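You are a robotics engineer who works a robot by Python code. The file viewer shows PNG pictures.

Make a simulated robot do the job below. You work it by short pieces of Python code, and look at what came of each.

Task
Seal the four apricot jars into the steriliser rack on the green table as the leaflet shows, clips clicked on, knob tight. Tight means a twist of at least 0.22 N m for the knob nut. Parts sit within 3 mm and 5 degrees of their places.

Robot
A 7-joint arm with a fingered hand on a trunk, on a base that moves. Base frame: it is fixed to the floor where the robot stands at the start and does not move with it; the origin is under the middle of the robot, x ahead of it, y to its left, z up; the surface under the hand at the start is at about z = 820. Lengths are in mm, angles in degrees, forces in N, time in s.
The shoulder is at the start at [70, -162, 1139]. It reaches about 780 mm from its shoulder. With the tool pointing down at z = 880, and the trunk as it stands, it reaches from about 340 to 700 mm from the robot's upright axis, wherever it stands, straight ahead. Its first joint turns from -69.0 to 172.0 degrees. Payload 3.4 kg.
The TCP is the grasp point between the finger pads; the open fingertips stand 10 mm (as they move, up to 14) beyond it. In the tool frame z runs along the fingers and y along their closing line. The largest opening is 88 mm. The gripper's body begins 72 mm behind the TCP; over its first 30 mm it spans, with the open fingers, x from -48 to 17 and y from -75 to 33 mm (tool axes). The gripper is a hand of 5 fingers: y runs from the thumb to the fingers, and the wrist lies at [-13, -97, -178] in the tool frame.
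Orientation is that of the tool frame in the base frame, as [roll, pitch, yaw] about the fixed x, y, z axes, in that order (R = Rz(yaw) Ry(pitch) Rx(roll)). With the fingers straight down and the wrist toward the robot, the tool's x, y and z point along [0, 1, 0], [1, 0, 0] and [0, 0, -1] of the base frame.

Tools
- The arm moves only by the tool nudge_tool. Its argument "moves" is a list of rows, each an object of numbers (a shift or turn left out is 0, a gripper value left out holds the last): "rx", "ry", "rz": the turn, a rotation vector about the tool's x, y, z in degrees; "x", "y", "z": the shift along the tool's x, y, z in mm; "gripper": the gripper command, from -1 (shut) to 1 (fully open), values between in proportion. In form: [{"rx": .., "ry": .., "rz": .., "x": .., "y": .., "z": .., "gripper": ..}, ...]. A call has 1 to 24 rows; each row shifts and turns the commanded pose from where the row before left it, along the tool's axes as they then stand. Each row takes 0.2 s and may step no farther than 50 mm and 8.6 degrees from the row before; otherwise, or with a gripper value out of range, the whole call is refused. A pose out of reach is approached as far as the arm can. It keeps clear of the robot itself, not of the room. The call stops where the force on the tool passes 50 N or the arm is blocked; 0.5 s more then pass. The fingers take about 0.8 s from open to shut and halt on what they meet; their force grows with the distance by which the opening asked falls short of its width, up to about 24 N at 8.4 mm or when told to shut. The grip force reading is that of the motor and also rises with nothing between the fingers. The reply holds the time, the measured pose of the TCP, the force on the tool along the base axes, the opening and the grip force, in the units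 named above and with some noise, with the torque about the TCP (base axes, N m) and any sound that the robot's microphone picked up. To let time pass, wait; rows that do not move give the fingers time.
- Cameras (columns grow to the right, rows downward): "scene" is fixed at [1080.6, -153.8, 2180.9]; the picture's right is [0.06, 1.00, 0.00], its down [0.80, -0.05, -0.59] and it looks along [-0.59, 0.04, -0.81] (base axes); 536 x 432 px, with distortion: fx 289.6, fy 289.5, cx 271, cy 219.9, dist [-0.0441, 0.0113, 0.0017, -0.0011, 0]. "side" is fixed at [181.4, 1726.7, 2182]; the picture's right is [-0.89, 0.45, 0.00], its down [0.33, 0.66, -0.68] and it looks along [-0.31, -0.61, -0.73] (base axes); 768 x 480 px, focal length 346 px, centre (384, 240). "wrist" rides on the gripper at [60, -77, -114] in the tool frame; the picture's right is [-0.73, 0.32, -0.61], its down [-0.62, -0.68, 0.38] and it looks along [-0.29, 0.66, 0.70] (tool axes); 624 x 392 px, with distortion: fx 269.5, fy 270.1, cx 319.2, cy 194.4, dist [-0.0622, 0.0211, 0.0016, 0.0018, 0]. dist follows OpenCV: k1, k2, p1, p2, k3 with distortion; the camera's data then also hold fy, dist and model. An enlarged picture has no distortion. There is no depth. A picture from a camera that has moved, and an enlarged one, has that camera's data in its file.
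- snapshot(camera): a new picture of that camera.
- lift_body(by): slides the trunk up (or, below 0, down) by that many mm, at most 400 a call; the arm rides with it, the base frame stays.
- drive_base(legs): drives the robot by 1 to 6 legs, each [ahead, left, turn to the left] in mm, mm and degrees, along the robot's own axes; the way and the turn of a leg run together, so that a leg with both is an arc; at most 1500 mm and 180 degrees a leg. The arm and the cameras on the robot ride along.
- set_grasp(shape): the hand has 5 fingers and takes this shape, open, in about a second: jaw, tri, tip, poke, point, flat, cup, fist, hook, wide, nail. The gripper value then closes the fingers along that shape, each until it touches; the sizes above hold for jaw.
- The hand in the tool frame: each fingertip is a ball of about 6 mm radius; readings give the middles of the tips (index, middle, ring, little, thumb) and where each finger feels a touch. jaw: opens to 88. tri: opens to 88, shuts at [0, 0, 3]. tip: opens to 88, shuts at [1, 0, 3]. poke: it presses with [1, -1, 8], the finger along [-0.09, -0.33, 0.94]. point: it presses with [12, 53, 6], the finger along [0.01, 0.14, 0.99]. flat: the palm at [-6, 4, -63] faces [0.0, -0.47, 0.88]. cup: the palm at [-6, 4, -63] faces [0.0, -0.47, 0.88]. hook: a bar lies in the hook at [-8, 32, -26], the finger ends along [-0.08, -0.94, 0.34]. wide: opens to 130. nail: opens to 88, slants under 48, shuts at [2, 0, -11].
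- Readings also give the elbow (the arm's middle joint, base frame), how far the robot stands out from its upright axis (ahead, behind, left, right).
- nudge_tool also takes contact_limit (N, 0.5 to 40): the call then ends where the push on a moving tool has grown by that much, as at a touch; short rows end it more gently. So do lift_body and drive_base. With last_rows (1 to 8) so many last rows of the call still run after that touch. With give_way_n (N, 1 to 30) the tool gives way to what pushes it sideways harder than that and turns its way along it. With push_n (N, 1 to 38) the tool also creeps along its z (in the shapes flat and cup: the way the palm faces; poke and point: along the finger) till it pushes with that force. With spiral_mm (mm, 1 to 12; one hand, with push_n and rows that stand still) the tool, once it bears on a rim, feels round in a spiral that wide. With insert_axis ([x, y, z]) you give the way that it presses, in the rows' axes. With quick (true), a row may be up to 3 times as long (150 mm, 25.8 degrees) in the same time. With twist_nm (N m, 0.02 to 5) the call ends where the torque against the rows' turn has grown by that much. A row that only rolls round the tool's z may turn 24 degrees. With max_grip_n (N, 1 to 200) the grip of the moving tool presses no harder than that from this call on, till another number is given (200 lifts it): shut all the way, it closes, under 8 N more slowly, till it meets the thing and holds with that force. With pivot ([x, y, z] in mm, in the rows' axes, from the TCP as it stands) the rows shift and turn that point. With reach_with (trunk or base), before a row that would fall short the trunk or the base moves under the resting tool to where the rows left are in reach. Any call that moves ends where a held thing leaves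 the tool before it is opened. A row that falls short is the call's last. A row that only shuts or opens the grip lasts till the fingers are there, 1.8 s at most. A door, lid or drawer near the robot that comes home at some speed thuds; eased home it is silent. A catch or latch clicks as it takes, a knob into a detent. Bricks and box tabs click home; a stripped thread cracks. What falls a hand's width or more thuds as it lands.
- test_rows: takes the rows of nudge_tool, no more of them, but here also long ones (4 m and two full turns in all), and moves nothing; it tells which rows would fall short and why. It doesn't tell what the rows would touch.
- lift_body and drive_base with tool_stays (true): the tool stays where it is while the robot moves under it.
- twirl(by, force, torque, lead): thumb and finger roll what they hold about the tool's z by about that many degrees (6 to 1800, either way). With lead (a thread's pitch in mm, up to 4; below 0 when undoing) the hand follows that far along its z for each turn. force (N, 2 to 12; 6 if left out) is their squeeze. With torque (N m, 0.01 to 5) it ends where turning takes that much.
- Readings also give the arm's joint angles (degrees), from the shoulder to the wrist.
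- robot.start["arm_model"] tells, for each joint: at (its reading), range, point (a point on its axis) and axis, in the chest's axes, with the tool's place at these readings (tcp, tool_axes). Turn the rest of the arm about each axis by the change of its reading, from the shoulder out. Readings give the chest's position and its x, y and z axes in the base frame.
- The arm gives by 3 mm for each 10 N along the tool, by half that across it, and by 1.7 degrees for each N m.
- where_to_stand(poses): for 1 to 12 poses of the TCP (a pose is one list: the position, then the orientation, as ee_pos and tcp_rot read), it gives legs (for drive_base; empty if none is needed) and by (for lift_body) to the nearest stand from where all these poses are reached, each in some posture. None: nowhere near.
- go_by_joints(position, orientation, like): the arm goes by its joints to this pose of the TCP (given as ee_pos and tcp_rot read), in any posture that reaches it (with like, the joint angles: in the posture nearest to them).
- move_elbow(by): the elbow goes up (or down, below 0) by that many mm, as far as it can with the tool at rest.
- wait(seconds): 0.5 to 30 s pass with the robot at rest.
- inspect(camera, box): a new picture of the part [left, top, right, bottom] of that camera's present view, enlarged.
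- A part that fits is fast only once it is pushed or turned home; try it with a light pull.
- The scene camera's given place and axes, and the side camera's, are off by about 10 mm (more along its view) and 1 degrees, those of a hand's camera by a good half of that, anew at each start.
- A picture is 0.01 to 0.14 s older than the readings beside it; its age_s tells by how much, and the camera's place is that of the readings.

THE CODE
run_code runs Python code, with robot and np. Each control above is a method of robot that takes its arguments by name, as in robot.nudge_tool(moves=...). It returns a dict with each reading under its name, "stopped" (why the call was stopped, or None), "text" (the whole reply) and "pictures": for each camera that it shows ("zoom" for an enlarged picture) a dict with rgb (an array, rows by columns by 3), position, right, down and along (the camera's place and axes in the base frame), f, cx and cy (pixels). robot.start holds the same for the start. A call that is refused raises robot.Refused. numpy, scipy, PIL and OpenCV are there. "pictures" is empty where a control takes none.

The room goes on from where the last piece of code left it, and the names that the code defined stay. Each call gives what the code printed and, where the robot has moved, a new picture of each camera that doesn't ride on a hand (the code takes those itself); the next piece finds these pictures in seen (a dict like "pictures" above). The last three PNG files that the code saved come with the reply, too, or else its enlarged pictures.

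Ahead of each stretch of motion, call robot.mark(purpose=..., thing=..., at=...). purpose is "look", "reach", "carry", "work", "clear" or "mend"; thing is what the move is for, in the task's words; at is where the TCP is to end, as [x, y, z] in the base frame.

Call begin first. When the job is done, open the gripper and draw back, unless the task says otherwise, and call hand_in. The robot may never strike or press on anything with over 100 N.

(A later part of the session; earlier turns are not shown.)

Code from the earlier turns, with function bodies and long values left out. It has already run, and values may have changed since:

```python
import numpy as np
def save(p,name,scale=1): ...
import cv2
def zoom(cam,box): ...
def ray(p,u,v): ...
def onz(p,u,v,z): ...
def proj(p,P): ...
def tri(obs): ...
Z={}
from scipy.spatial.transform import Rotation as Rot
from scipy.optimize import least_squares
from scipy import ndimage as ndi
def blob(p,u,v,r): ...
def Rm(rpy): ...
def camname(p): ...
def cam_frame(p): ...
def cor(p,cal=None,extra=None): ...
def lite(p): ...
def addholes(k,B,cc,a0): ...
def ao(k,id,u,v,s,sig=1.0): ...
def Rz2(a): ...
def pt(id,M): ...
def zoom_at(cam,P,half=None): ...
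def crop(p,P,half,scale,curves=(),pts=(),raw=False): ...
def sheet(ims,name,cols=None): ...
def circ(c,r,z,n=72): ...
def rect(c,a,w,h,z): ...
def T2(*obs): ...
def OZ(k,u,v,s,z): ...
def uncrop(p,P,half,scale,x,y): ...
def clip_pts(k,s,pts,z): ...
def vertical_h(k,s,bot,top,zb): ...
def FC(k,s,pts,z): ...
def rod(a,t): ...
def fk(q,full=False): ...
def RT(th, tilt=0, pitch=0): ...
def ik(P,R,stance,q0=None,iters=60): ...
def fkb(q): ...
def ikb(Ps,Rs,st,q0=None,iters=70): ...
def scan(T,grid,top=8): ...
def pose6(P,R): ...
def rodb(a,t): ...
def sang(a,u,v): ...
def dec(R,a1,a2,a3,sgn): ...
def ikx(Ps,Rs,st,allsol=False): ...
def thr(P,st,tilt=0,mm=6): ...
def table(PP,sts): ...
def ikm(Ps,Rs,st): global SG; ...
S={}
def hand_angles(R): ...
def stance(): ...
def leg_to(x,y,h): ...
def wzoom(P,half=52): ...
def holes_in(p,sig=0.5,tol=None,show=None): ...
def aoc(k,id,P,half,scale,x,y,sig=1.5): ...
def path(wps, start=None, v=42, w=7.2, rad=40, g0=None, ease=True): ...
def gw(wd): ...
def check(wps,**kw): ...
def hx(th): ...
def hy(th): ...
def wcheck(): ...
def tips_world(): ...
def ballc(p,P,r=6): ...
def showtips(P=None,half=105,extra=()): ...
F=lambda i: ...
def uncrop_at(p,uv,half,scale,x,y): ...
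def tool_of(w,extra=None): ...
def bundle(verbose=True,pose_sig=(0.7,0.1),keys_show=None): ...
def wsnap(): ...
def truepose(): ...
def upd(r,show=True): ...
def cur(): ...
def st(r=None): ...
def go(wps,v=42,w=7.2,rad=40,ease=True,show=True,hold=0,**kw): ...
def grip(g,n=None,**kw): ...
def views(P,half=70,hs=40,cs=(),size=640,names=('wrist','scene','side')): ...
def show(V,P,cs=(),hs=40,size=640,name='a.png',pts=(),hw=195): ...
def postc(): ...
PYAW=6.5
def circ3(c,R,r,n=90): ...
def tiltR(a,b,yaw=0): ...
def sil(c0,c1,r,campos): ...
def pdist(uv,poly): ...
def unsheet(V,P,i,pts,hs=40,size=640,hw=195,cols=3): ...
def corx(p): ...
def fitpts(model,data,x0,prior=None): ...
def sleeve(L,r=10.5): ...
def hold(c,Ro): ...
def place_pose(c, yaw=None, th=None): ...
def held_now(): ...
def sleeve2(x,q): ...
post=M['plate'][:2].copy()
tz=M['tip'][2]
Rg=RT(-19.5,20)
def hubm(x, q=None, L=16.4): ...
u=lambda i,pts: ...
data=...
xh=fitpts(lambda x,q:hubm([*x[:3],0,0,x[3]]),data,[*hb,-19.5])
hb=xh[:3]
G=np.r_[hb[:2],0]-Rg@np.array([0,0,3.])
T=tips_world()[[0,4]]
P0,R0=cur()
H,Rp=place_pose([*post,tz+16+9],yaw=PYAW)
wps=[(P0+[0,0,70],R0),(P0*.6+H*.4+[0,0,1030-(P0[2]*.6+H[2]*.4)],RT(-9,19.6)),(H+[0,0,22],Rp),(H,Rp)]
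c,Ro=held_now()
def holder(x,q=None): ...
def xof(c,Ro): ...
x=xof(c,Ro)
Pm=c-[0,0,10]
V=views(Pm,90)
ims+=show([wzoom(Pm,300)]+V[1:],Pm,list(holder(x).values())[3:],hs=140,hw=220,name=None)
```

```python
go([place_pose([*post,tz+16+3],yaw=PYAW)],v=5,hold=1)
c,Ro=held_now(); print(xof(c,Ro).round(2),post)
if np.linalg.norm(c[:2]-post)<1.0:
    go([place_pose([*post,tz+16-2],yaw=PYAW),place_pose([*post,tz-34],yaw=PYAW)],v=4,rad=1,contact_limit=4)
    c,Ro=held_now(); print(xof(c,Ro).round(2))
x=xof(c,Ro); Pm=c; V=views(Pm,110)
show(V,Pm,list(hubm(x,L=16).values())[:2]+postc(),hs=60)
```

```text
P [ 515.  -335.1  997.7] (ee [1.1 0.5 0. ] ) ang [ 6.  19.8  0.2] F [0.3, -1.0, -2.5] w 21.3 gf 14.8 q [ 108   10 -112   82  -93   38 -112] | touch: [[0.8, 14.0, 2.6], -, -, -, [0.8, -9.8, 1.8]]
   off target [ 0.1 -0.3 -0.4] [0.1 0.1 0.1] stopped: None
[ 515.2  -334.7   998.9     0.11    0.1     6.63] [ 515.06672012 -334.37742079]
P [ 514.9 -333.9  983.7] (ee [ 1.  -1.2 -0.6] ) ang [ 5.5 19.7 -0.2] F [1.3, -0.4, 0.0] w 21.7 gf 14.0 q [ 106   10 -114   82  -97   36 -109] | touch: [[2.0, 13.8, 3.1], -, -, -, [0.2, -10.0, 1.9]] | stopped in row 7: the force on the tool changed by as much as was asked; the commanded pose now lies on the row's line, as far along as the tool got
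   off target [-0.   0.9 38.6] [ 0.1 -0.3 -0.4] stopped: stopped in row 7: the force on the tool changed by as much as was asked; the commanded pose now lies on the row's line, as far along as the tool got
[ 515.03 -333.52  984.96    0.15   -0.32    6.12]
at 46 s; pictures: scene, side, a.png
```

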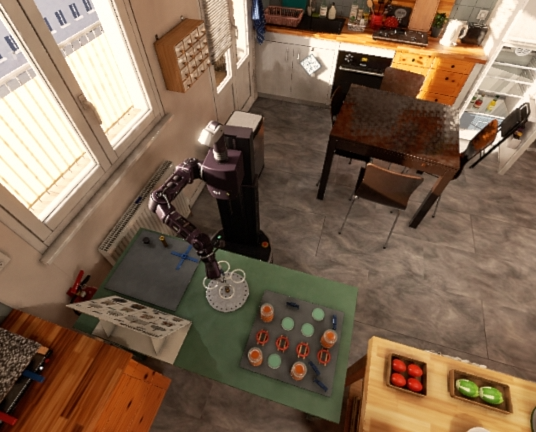

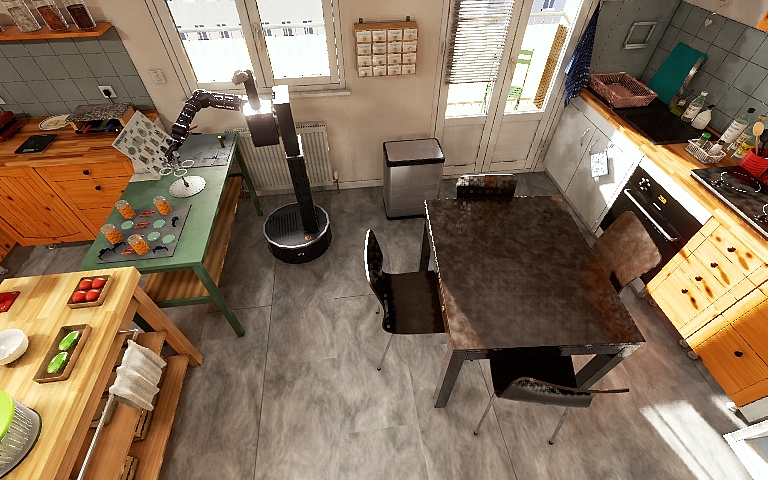

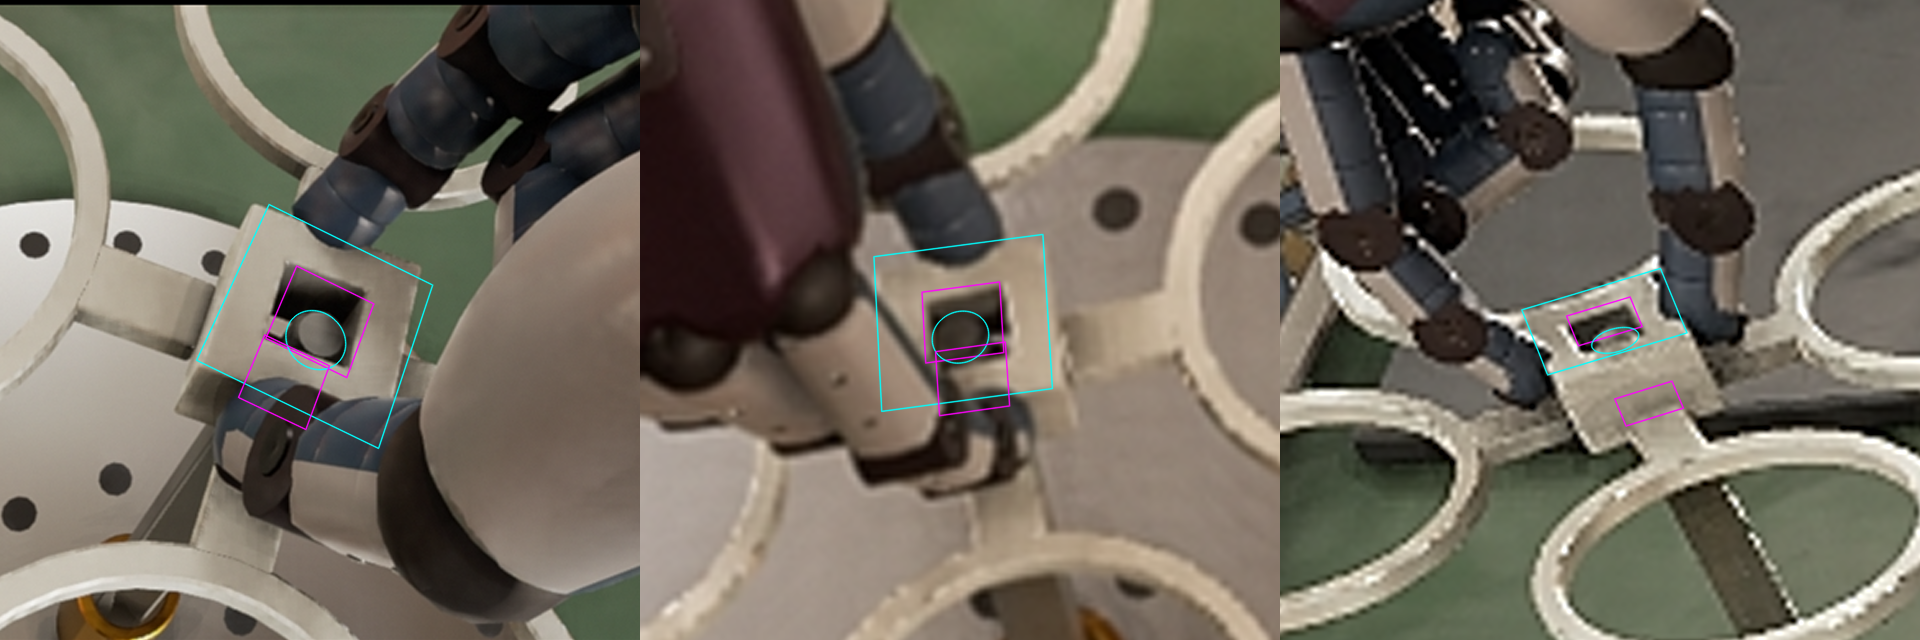

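```python
def autofit(model,V,x0,prior,iters=(8,5,3,2),step=1,thr=6,vis=None,verbose=True,free=None):
    # model(x,q) -> dict of polylines; snaps samples to colour edges along the normals
    x0=np.array(x0,float); x=x0.copy(); qs=[corx(p) for p in V]; prior=np.array(prior,float)
    ims=[cv2.GaussianBlur(p['rgb'].astype(np.float32),(0,0),0.9) for p in V]
    def samples(x,q):
        P=[];N=[]
        for k,c in model(x,q).items():
            if len(c)<10: 
                c=np.concatenate([np.linspace(a,b,14)[1:-1] for a,b in zip(c[:-1],c[1:])]); a=c; b=c+np.repeat(np.diff(model(x,q)[k],axis=0),12,0)*.01
            else: a=(c[:-1]+c[1:])/2; b=a+(c[1:]-c[:-1])*.1
            P.append(a);N.append(b)
        return np.concatenate(P),np.concatenate(N)
    for rng in iters:
        tg=[]
        for q,im in zip(qs,ims):
            a,b=samples(x,q); ua=proj(q,a); t=proj(q,b)-ua; t/=np.linalg.norm(t,axis=1)[:,None]+1e-12; n=np.c_[-t[:,1],t[:,0]]
            pxmm=q['f']/np.abs((a-q['position'])@q['along']).mean(); r=max(1.6,rng*.25*pxmm); s=np.arange(-r-1,r+1.01,.5)
            g=ua[:,None]+s[None,:,None]*n[:,None]; val=sum(cv2.remap(im,(g[...,0]+k*t[:,0:1]).astype(np.float32),(g[...,1]+k*t[:,1:2]).astype(np.float32),cv2.INTER_LINEAR) for k in(-1,0,1))/3
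            d=np.linalg.norm(val[:,2:]-val[:,:-2],axis=-1); sc=s[1:-1]; i=(d*np.exp(-.5*(sc/r/1.1)**2)).argmax(1); k=np.arange(len(i)); ii=np.clip(i,1,len(sc)-2)
            den=d[k,ii-1]-2*d[k,ii]+d[k,ii+1]; off=sc[ii]+np.where(den<-1e-6,np.clip(.5*(d[k,ii-1]-d[k,ii+1])/np.minimum(den,-1e-6),-1,1),0)*.5
            ok=(d[k,i]>thr)&(i==ii)&(den<0)&(ua>r+2).all(1)&(ua<np.array(im.shape[1::-1])-r-2).all(1)
            if vis is not None: ok&=vis(q,a)
            tg.append((ua+off[:,None]*n,n,ok,max(.45,pxmm*.18)))
        def res(x):
            return np.concatenate([(((proj(q,samples(x,q)[0])-u_)*n).sum(1)/sg)[ok] for q,(u_,n,ok,sg) in zip(qs,tg)]+[3*(x-x0)/prior])
        sol=least_squares(res,x,loss='cauchy',f_scale=max(1,rng/3),max_nfev=15); x=sol.x
    if verbose: print('autofit',x.round(2),'n',[int(t[2].sum()) for t in tg],'inl',(np.abs(sol.fun)<1.5).mean().round(2))
    return x
V2=[wzoom(Pm,300)]+V[1:]
rings=lambda x,q:{k:v for k,v in holder(x).items() if k[0] in 'oi'}
ims=show(V2,Pm,list(rings(x,None).values()),hs=140,hw=220,name=None)
xf=autofit(lambda x,q:{**rings(x,q),'hole':hubm(x)['hole'],'top':hubm(x)['top']},V2[1:2]+V[:1],x,[3,3,3,8,8,4],iters=(24,16,10,6,4,3))
ims+=show(V2,Pm,list(holder(xf).values()),hs=140,hw=220,name=None); sheet(ims,'a.png',3)
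```

```text
autofit [ 515.83 -332.5   984.44   -1.01   -2.21   12.29] n [680, 201] inl 0.5
at 46 s; pictures: a.png
```

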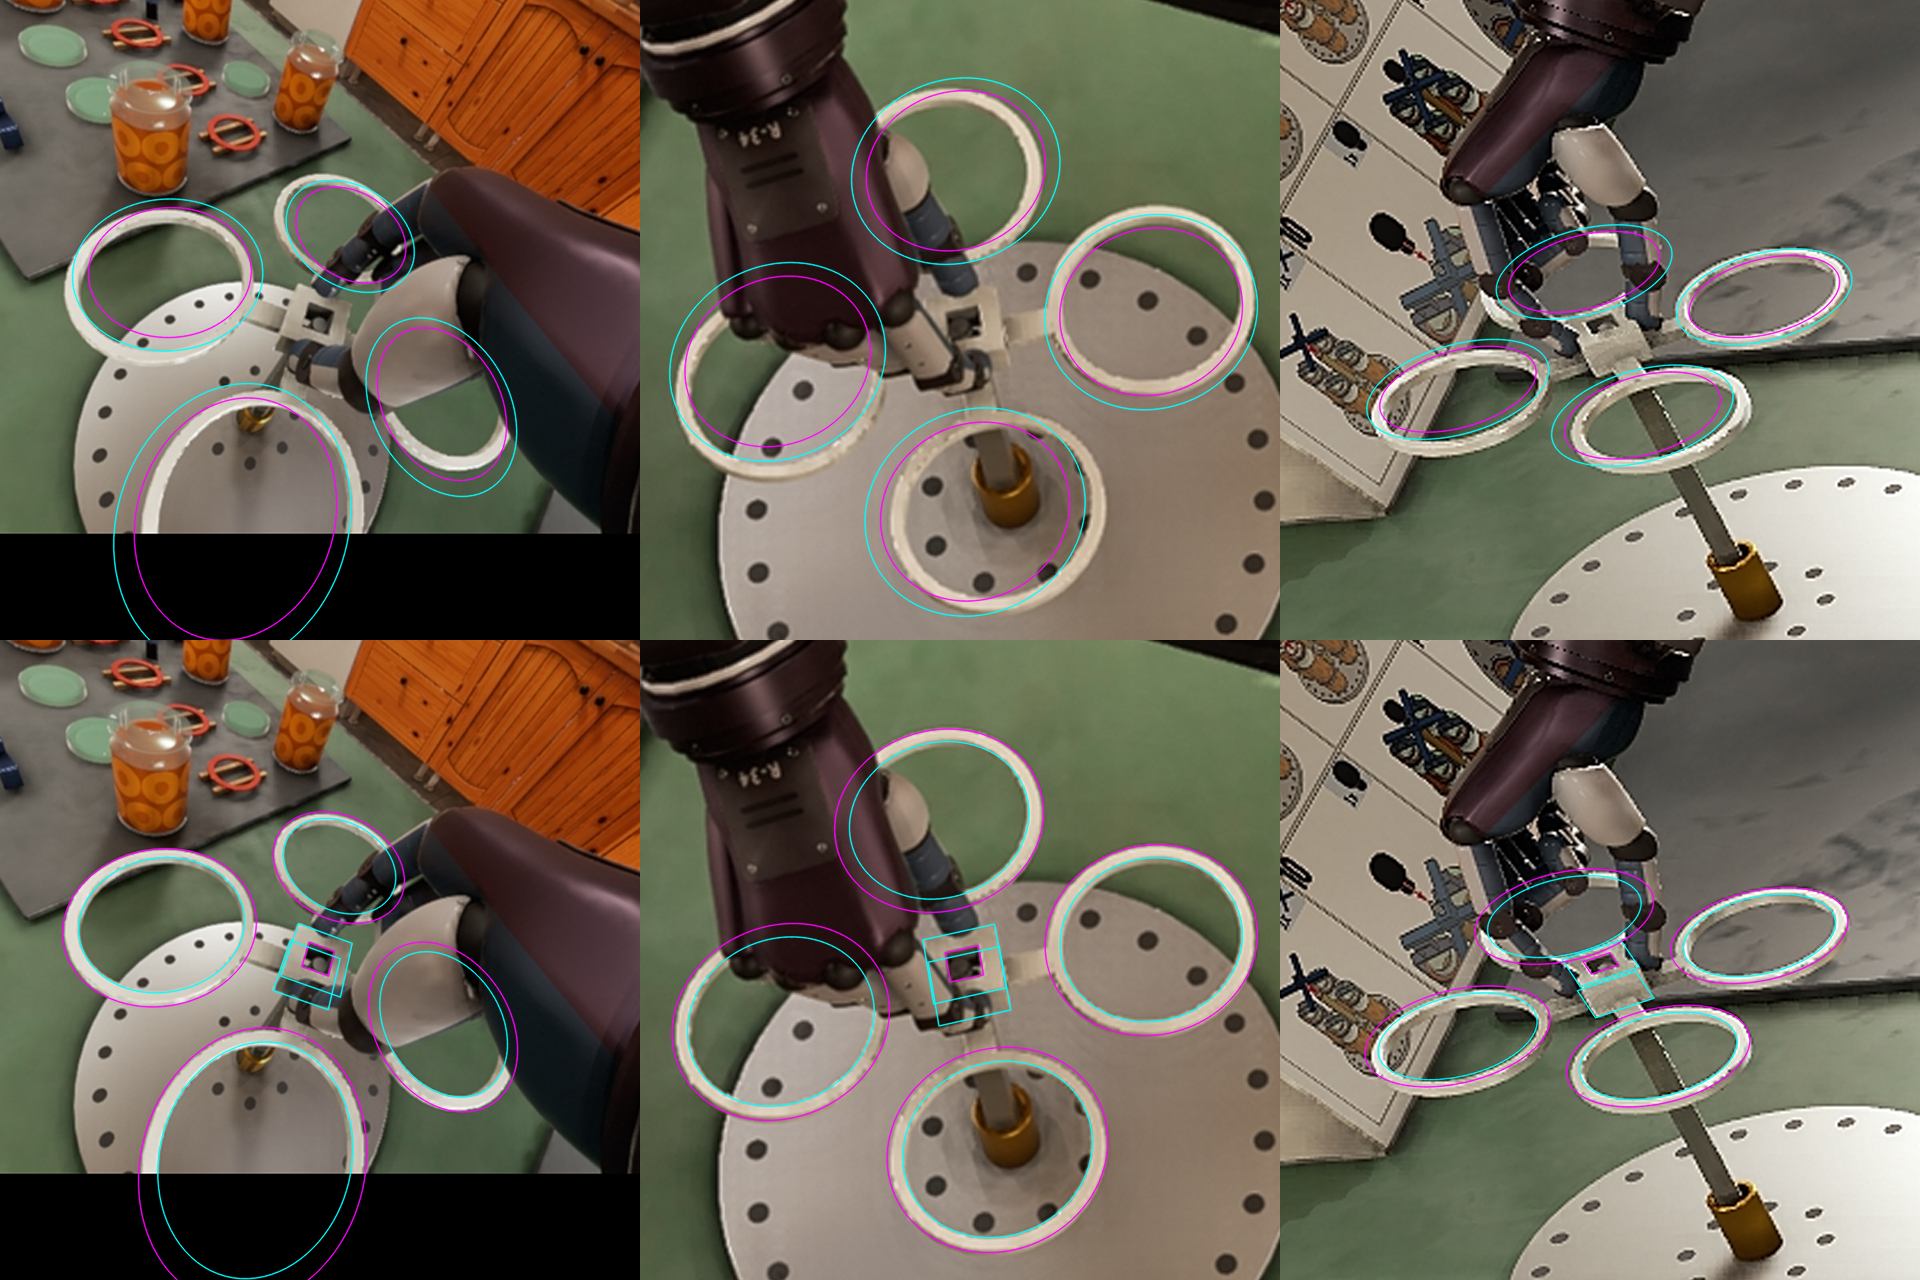

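```python
def fit_holder(x,showit=True,sig=(3,3,3,8,8,4),iters=(16,10,6,4,3)):
    Pm=np.array(x[:3]); V=views(Pm,110)
    xf=autofit(lambda x,q:{**rings(x,q),'hole':hubm(x)['hole'],'top':hubm(x)['top']},[V[1],V[0],V[2]],x,sig,iters=iters)
    if showit: show(V,Pm,list(holder(xf).values())+postc(),hs=60)
    R=tiltR(*xf[3:]); print('   mouth',(xf[:3]-16*R[:,2]).round(2),'post',post.round(2)); return xf
xf=fit_holder(xf,False,iters=(6,4,3))
hold(xf[:3],tiltR(*xf[3:]))
go([place_pose([*post,xf[2]+1.5],yaw=PYAW)],v=3,w=2,hold=1)
xf=fit_holder(xof(*held_now()))
```

```text
autofit [ 515.77 -332.46  984.44   -0.78   -2.01   12.23] n [684, 211, 677] inl 0.49
   mouth [ 516.33 -332.68  968.45] post [ 515.07 -334.38]
in hand [ 1.49  1.05 -0.21] [ 0.354 -0.03  -0.935]
P [ 514.6 -335.   985.3] (ee [ 0.7 -2.2  0.1] ) ang [-0.3 20.3  1.5] F [-0.2, -1.2, -2.6] w 21.7 gf 14.4 q [ 108    9 -114   83  -99   40 -101] | touch: [[2.2, 14.3, 2.8], -, -, -, [1.2, -9.9, 1.6]]
   off target [0.6 0.7 0.1] [-0.5 -0.1 -0.1] stopped: None
autofit [ 515.23 -332.84  986.59    0.48   -1.03    5.39] n [500, 168, 687] inl 0.4
   mouth [ 515.52 -332.71  970.59] post [ 515.07 -334.38]
at 48 s; pictures: scene, side, a.png
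```

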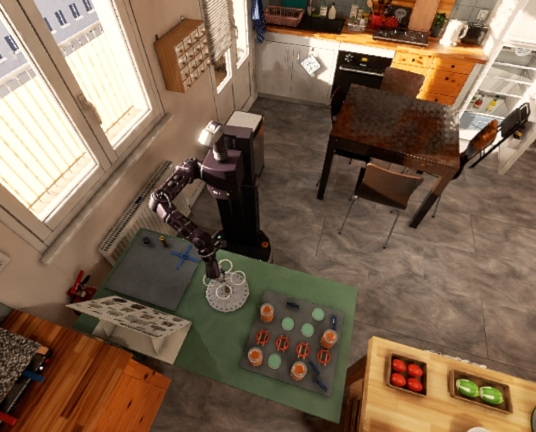

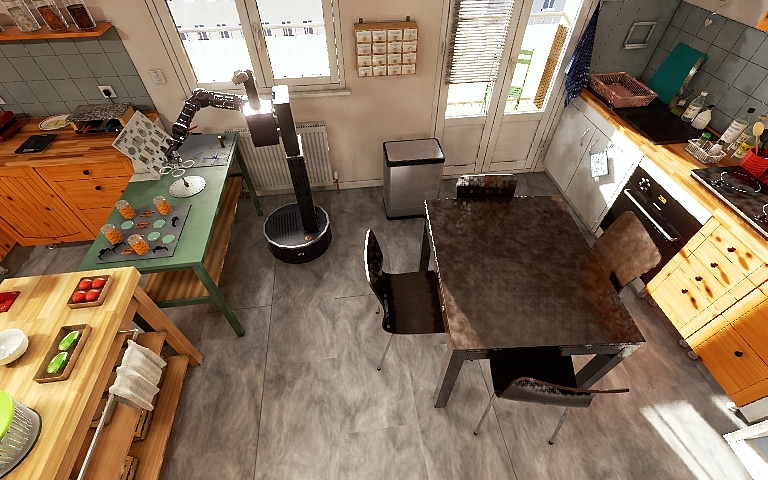

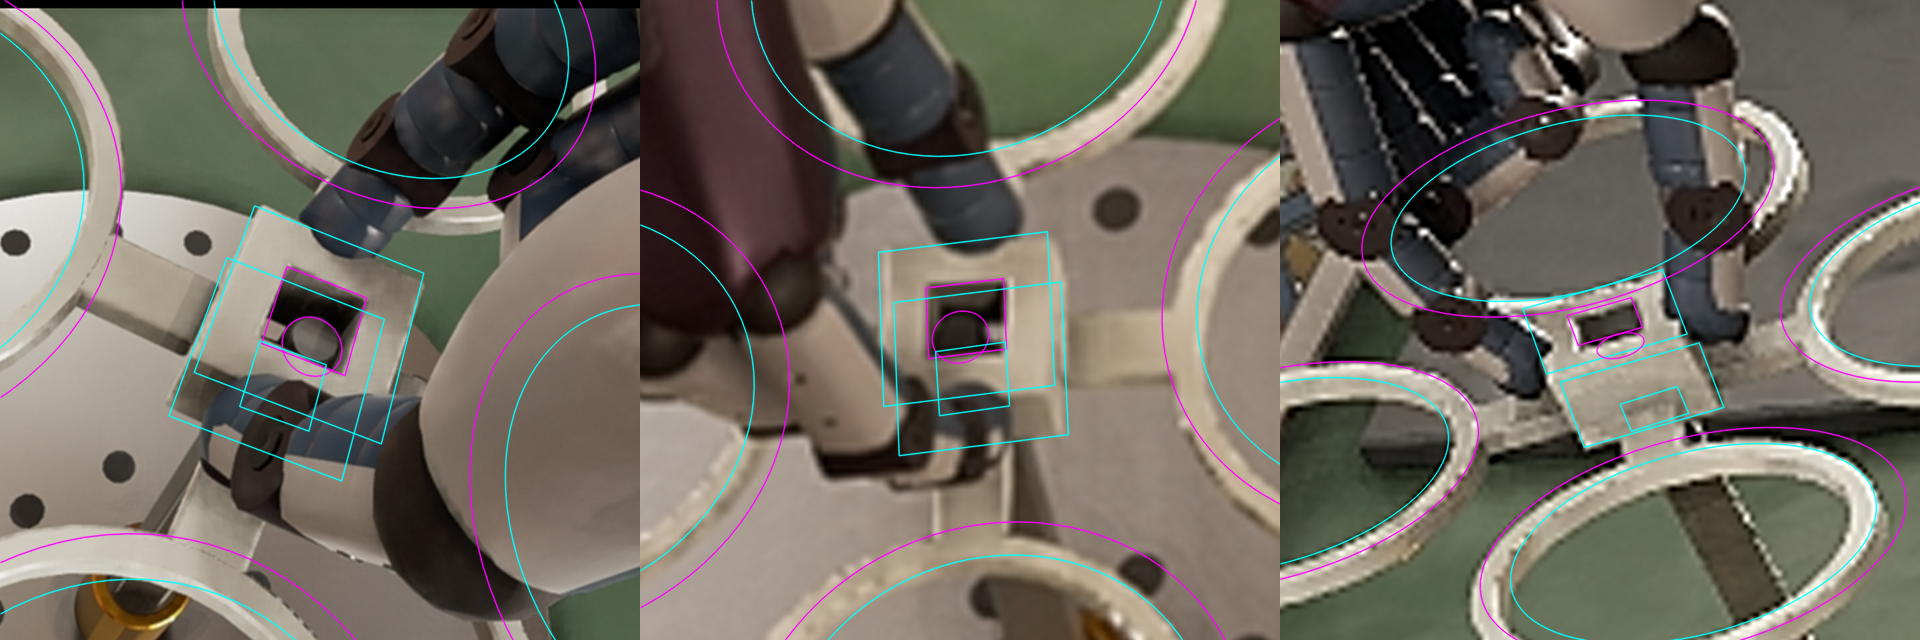

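```python
def ringsil(c,R,r,h,q,outer=True,n=72):
    # outline of a short cylinder wall (top centre c, height h below it) as seen by q
    t=np.linspace(0,2*np.pi,n+1)[:,None]; e=np.cos(t)*R[:,0]+np.sin(t)*R[:,1]; P=c+r*e
    f=((q['position']-P)*e).sum(1)/np.linalg.norm(q['position']-P,axis=1)*(1 if outer else -1)
    return P-(h*np.clip(f*15+.5,0,1))[:,None]*R[:,2]
def holder2(x,q):
    R=tiltR(x[3],x[4],x[5]); t=np.array(x[:3]); d={k:v for k,v in hubm(x).items() if k!='bot'}
    for i in range(4):
        c=t-HP[0]*R[:,2]+HP[1]*(np.cos(i*np.pi/2)*R[:,0]+np.sin(i*np.pi/2)*R[:,1]); d['o%d'%i]=ringsil(c,R,HP[2],HP[4],q); d['i%d'%i]=ringsil(c,R,HP[3],HP[4],q,False)
    return d
HP=[11,62,35.3,30.9,5]
def score(model,V,x):
    s=0
    for p in V:
        q=corx(p); im=cv2.GaussianBlur(p['rgb'].astype(np.float32),(0,0),1.0); g=np.sqrt((cv2.Sobel(im,-1,1,0)**2+cv2.Sobel(im,-1,0,1)**2).sum(2))/8
        uv=proj(q,np.concatenate([c if len(c)>9 else np.concatenate([np.linspace(a,b,12) for a,b in zip(c[:-1],c[1:])]) for c in model(x,q).values()]))
        s+=np.minimum(ndi.map_coordinates(g,uv[:,::-1].T,order=1),25).mean()
    return s
def fit_holder(x,showit=True):
    Pm=np.array(x[:3]); V=views(Pm,130); c=[]
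    for dy in(-4,0,4):
        xf=autofit(holder2,V,np.array(x)+[0,0,0,0,0,dy],(3,3,3,6,6,8),iters=(12,8,5,3,2),verbose=False); c.append((score(holder2,V,xf),xf)); 
    for s,xf in c: print(round(s,1),xf.round(2))
    xf=max(c,key=lambda a:a[0])[1]
    if showit: show(V,Pm,lambda z:list(holder2(xf,cor(z)).values())+postc(),hs=100)
    R=tiltR(*xf[3:]); print('   mouth',(xf[:3]-16*R[:,2]).round(2),'post',post.round(2)); return xf
print(xof(*held_now()).round(2))
xf=fit_holder(xof(*held_now()))
```

```text
[ 515.72 -333.64  986.02   -0.47   -0.07    6.44]
46.9 [ 515.2  -332.64  986.15    0.32    1.28    1.31]
38.9 [ 515.65 -332.75  986.01   -0.8    -0.99    4.45]
32.9 [ 515.53 -332.53  987.54   -1.43    1.24    7.6 ]
   mouth [ 514.84 -332.55  970.16] post [ 515.07 -334.38]
at 48 s; pictures: a.png
```

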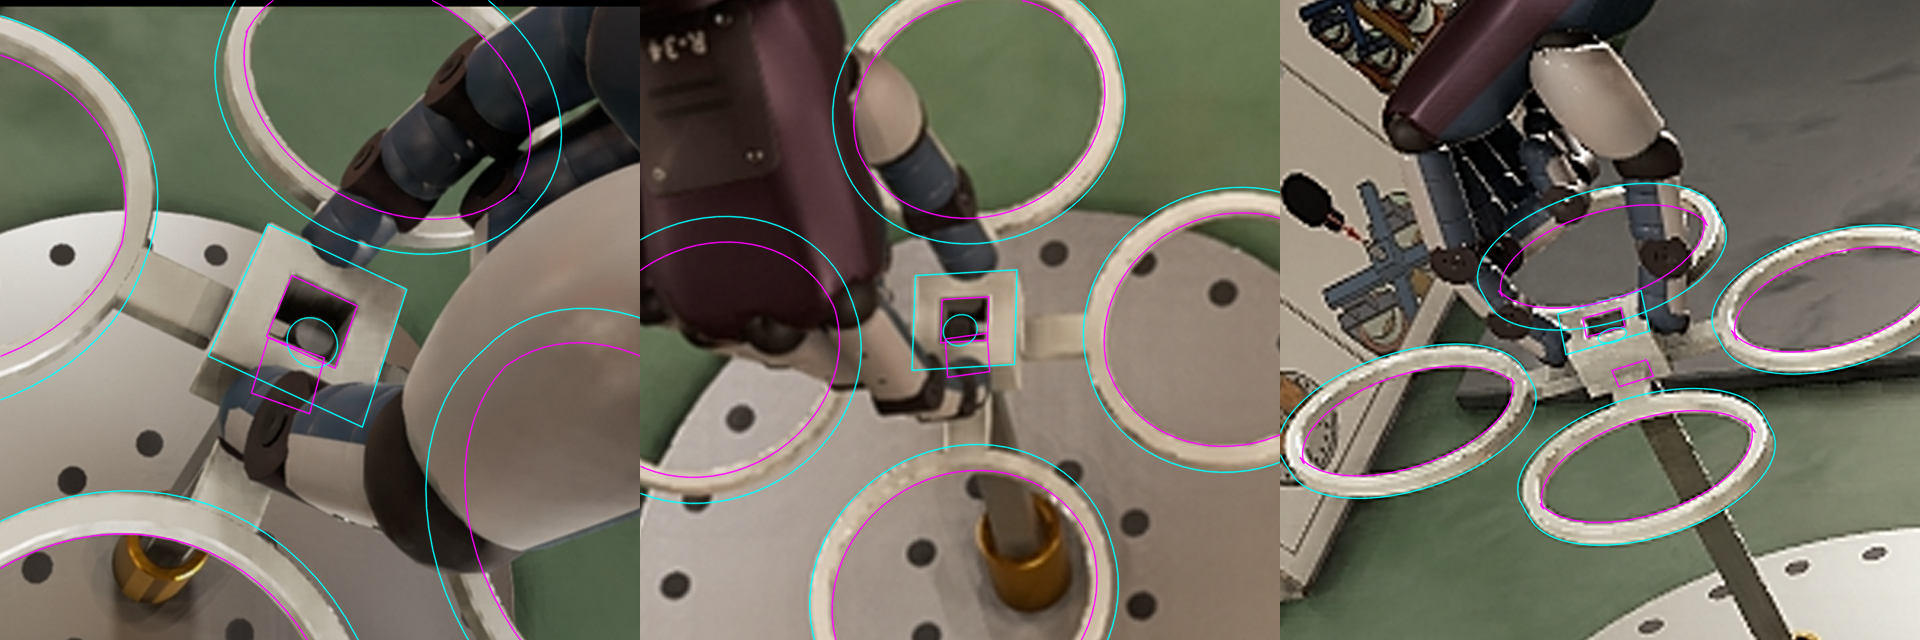

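```python
def postm(x,q=None,z0=835,z1=965):
    R=Rz2(x[2]); d={}
    for i,s in enumerate([(1,1),(-1,1),(-1,-1),(1,-1)]):
        p=np.array(x[:2])+R@s*x[3]/2; d['e%d'%i]=np.linspace([*p,z0],[*p,z1],30)
    return d
ims=[]
for yaw in(6.5,12):
    cs=list(postm([*post,yaw,10]).values())
    ims+=[crop(corx(Z['w5']),[*post,895],60,5,cs,raw=True),crop(corx(Z['w4_plate']),[*post,850],40,7.5,cs+[rect(post,yaw,10,10,829)],raw=True),crop(corx(Z['w_plate']),[*post,835],30,10,cs+[rect(post,yaw,10,10,829)],raw=True)]
sheet(ims,'a.png',3)
```

```text
at 48 s; pictures: a.png
```

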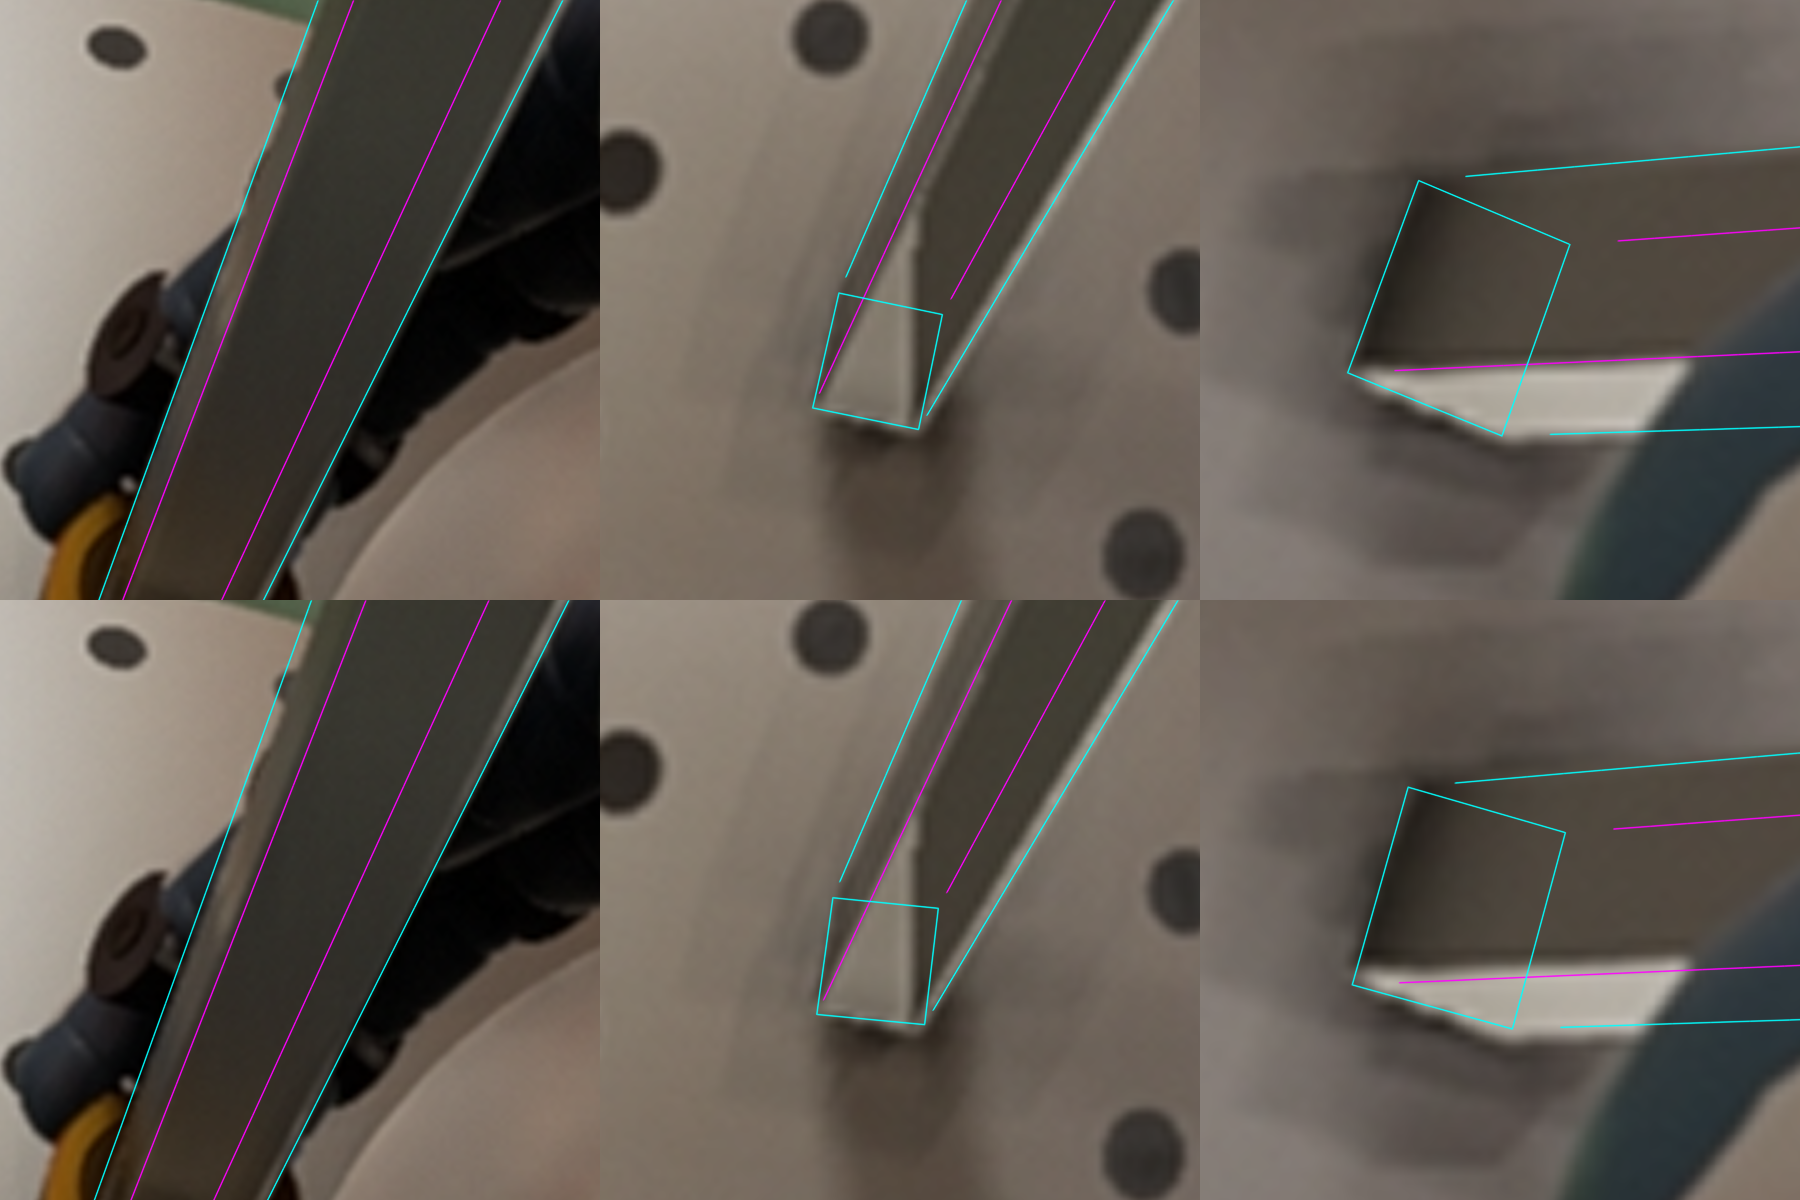

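```python
for i in range(3):
    upd(robot.wait(seconds=0.6)); V=views(xf[:3],130)
    xf=autofit(holder2,V,xf,(3,3,3,6,6,8),iters=(16,10,6,3,2)); print(round(score(holder2,V,xf),1),[S['fingertips'][i] for i in(0,4)])
show(V,xf[:3],lambda z:list(holder2(xf,cor(z)).values())+postc(),hs=100)
```

```text
P [ 514.5 -334.9  985.3] (ee [ 0.8 -2.3 -0. ] ) ang [-0.3 20.2  1.5] F [0.6, -0.9, -2.0] w 21.7 gf 14.0 q [ 108    9 -114   83  -99   40 -101] | mean force: [0.28, -0.81, -1.93] | touch: [[1.7, 14.3, 2.9], -, -, -, [2.0, -9.6, 1.3]]
autofit [ 514.95 -332.65  986.33    0.29    1.24    1.26] n [218, 567, 608] inl 0.52
47.3 [[2.0, 15.5, 3.2], [2.5, -13.9, 2.3]]
P [ 514.5 -334.9  985.3] (ee [ 0.8 -2.3 -0. ] ) ang [-0.3 20.2  1.5] F [0.4, -0.4, -1.5] w 21.7 gf 13.8 q [ 108    9 -114   83  -99   40 -101] | mean force: [0.37, -1.11, -2.2] | touch: [[1.9, 13.6, 2.7], -, -, -, [1.7, -9.5, 2.5]]
autofit [ 514.91 -332.63  986.33    0.31    1.27    1.21] n [219, 571, 604] inl 0.52
47.3 [[2.0, 15.5, 3.2], [2.5, -13.9, 2.3]]
P [ 514.5 -334.9  985.3] (ee [ 0.8 -2.3 -0. ] ) ang [-0.3 20.2  1.5] F [0.3, -0.8, -1.5] w 21.7 gf 14.3 q [ 108    9 -114   83  -99   40 -101] | mean force: [0.18, -0.92, -1.93] | touch: [[2.5, 14.0, 3.3], -, -, -, [2.0, -9.9, 1.2]]
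autofit [ 514.97 -332.64  986.35    0.29    1.24    1.24] n [224, 570, 610] inl 0.53
47.3 [[2.0, 15.5, 3.2], [2.5, -13.9, 2.3]]
at 50 s; pictures: scene, side, a.png
```

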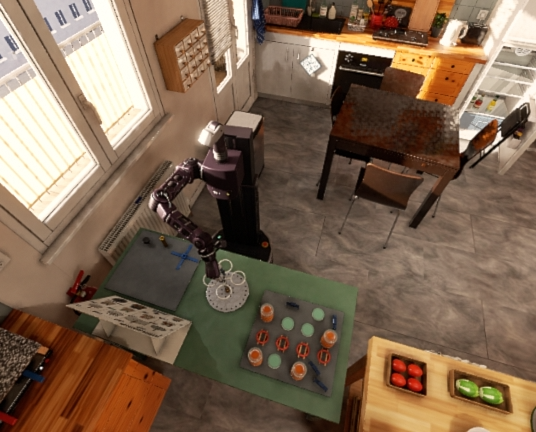

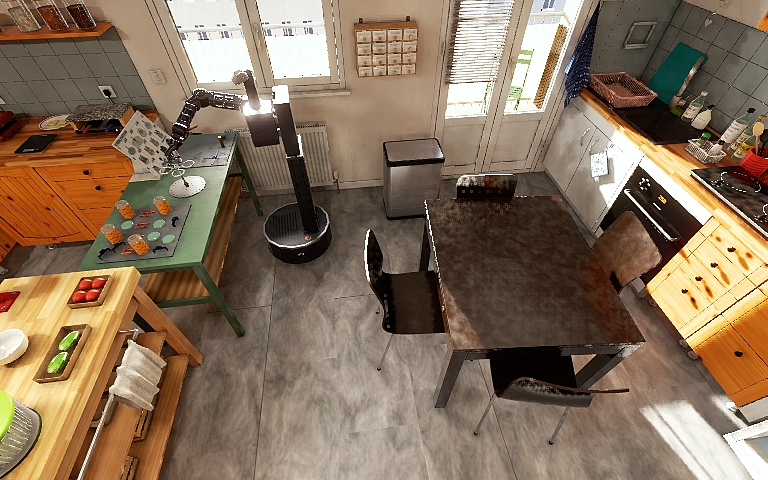

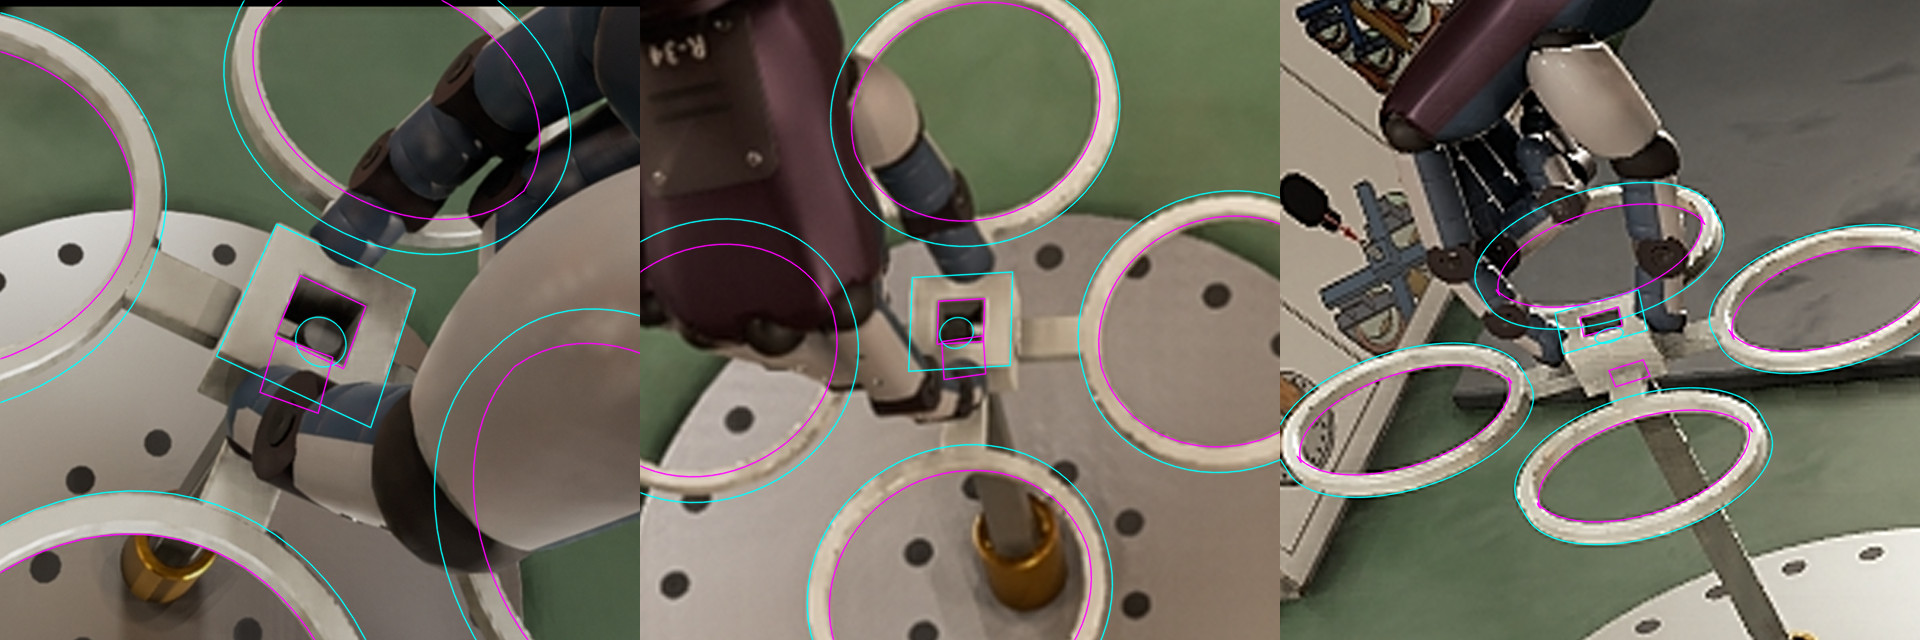

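```python
hold(xf[:3],tiltR(*xf[3:]))
go([place_pose([*post,xf[2]-0.5],yaw=PYAW)],v=2,w=2,hold=1)
x=xof(*held_now()); print(x.round(2),[S['fingertips'][i] for i in(0,4)])
xf=fit_holder(x)
```

```text
in hand [ 2.5   0.4  -0.18] [ 0.341 -0.007 -0.94 ]
P [ 514.9 -336.6  983.7] (ee [1.4 0.2 1.3] ) ang [ 5.  20.2  0.6] F [-1.0, 0.3, -2.0] w 21.7 gf 13.9 q [ 106   10 -113   82  -96   37 -110] | touch: [[3.1, 13.4, 3.3], -, -, -, [3.3, -10.4, 2.5]]
   off target [ 0.1  0.1 -1.1] [0.3 0.3 0. ] stopped: None
[ 515.16 -334.32  984.76    0.26    0.26    6.5 ] [[2.0, 15.5, 3.2], [3.7, -14.5, 1.6]]
47.3 [ 515.37 -333.9   984.69    3.1     1.01    5.35]
47.3 [ 515.36 -333.9   984.69    3.1     1.01    5.35]
37.0 [ 515.52 -333.97  984.17    0.02    0.34    8.93]
   mouth [ 515.09 -333.04  968.72] post [ 515.07 -334.38]
at 51 s; pictures: scene, side, a.png
```

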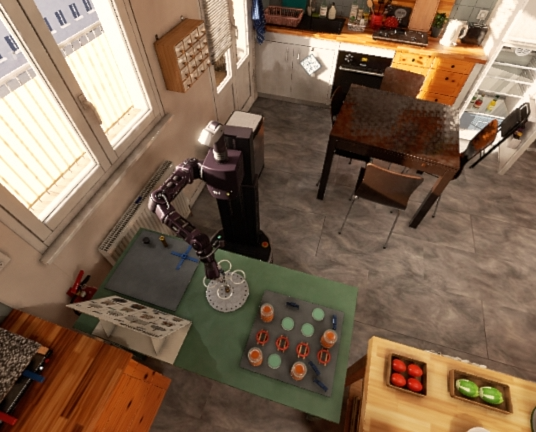

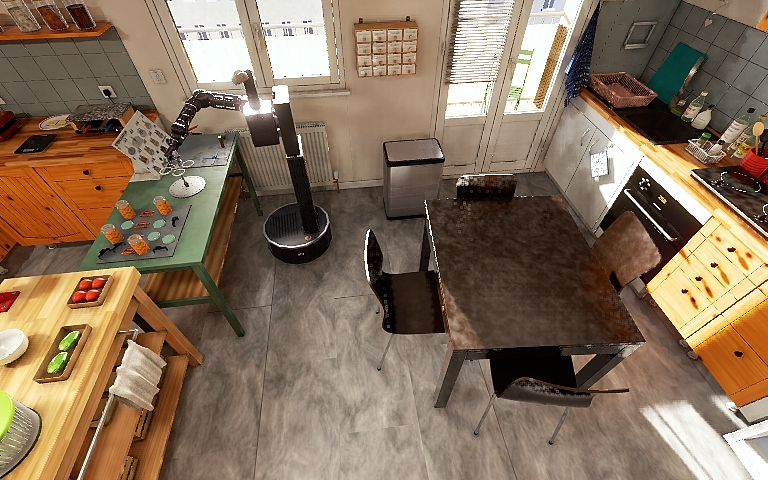

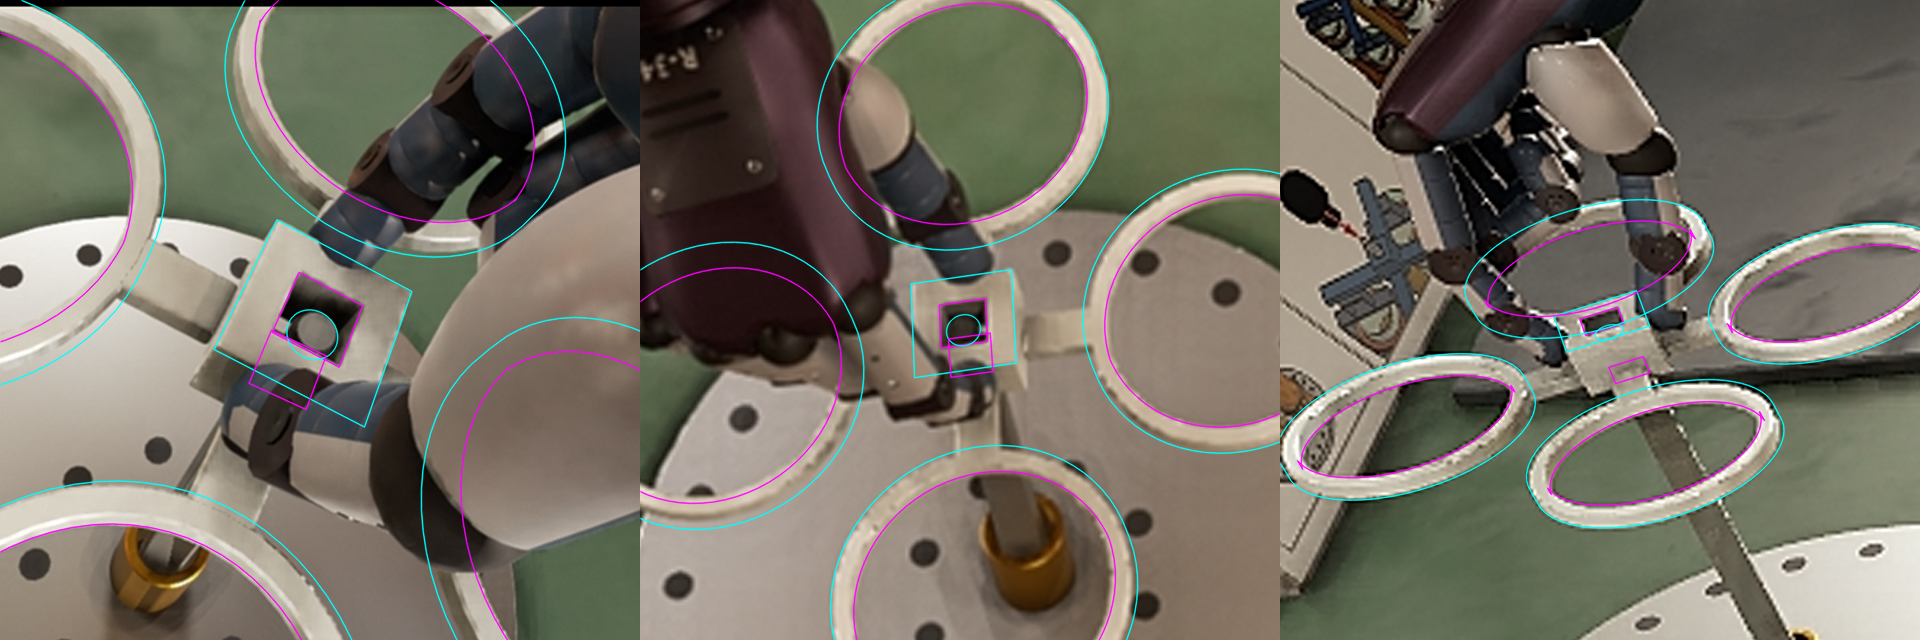

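```python
hs_=holes_in(zoom_at('scene',[*post,829]))
r=upd(robot.nudge_tool(moves=[{'gripper':-1},{'x':0},{'x':0},{'x':0}],max_grip_n=7)); print([S['fingertips'][i] for i in(0,4)])
xf=fit_holder(xf)
z=wzoom(xf[:3],52); save(z,'b.png',1.6)
```

```text
holes 25 median offset px [ 0.  -0.1] f 1727.8
P [ 515.  -336.8  983.9] (ee [1.3 0.4 1.2] ) ang [ 5.  20.2  0.6] F [0.0, -0.1, -2.3] w 21.8 gf 7.2 q [ 106   10 -113   82  -96   37 -110] | mean force: [-0.22, 0.04, -1.91] | touch: [[-0.3, 12.6, 3.4], -, -, -, [2.1, -10.6, 1.1]]
[[0.1, 17.3, 2.1], [1.6, -15.1, 1.7]]
47.0 [ 514.96 -335.09  984.34    2.09    1.49    0.6 ]
46.3 [ 515.15 -335.09  984.38    2.08    1.29    1.04]
36.5 [ 515.07 -335.08  984.37    3.62   -0.74    5.87]
   mouth [ 514.54 -334.51  968.36] post [ 515.07 -334.38]
at 52 s; pictures: scene, side, a.png, b.png
```

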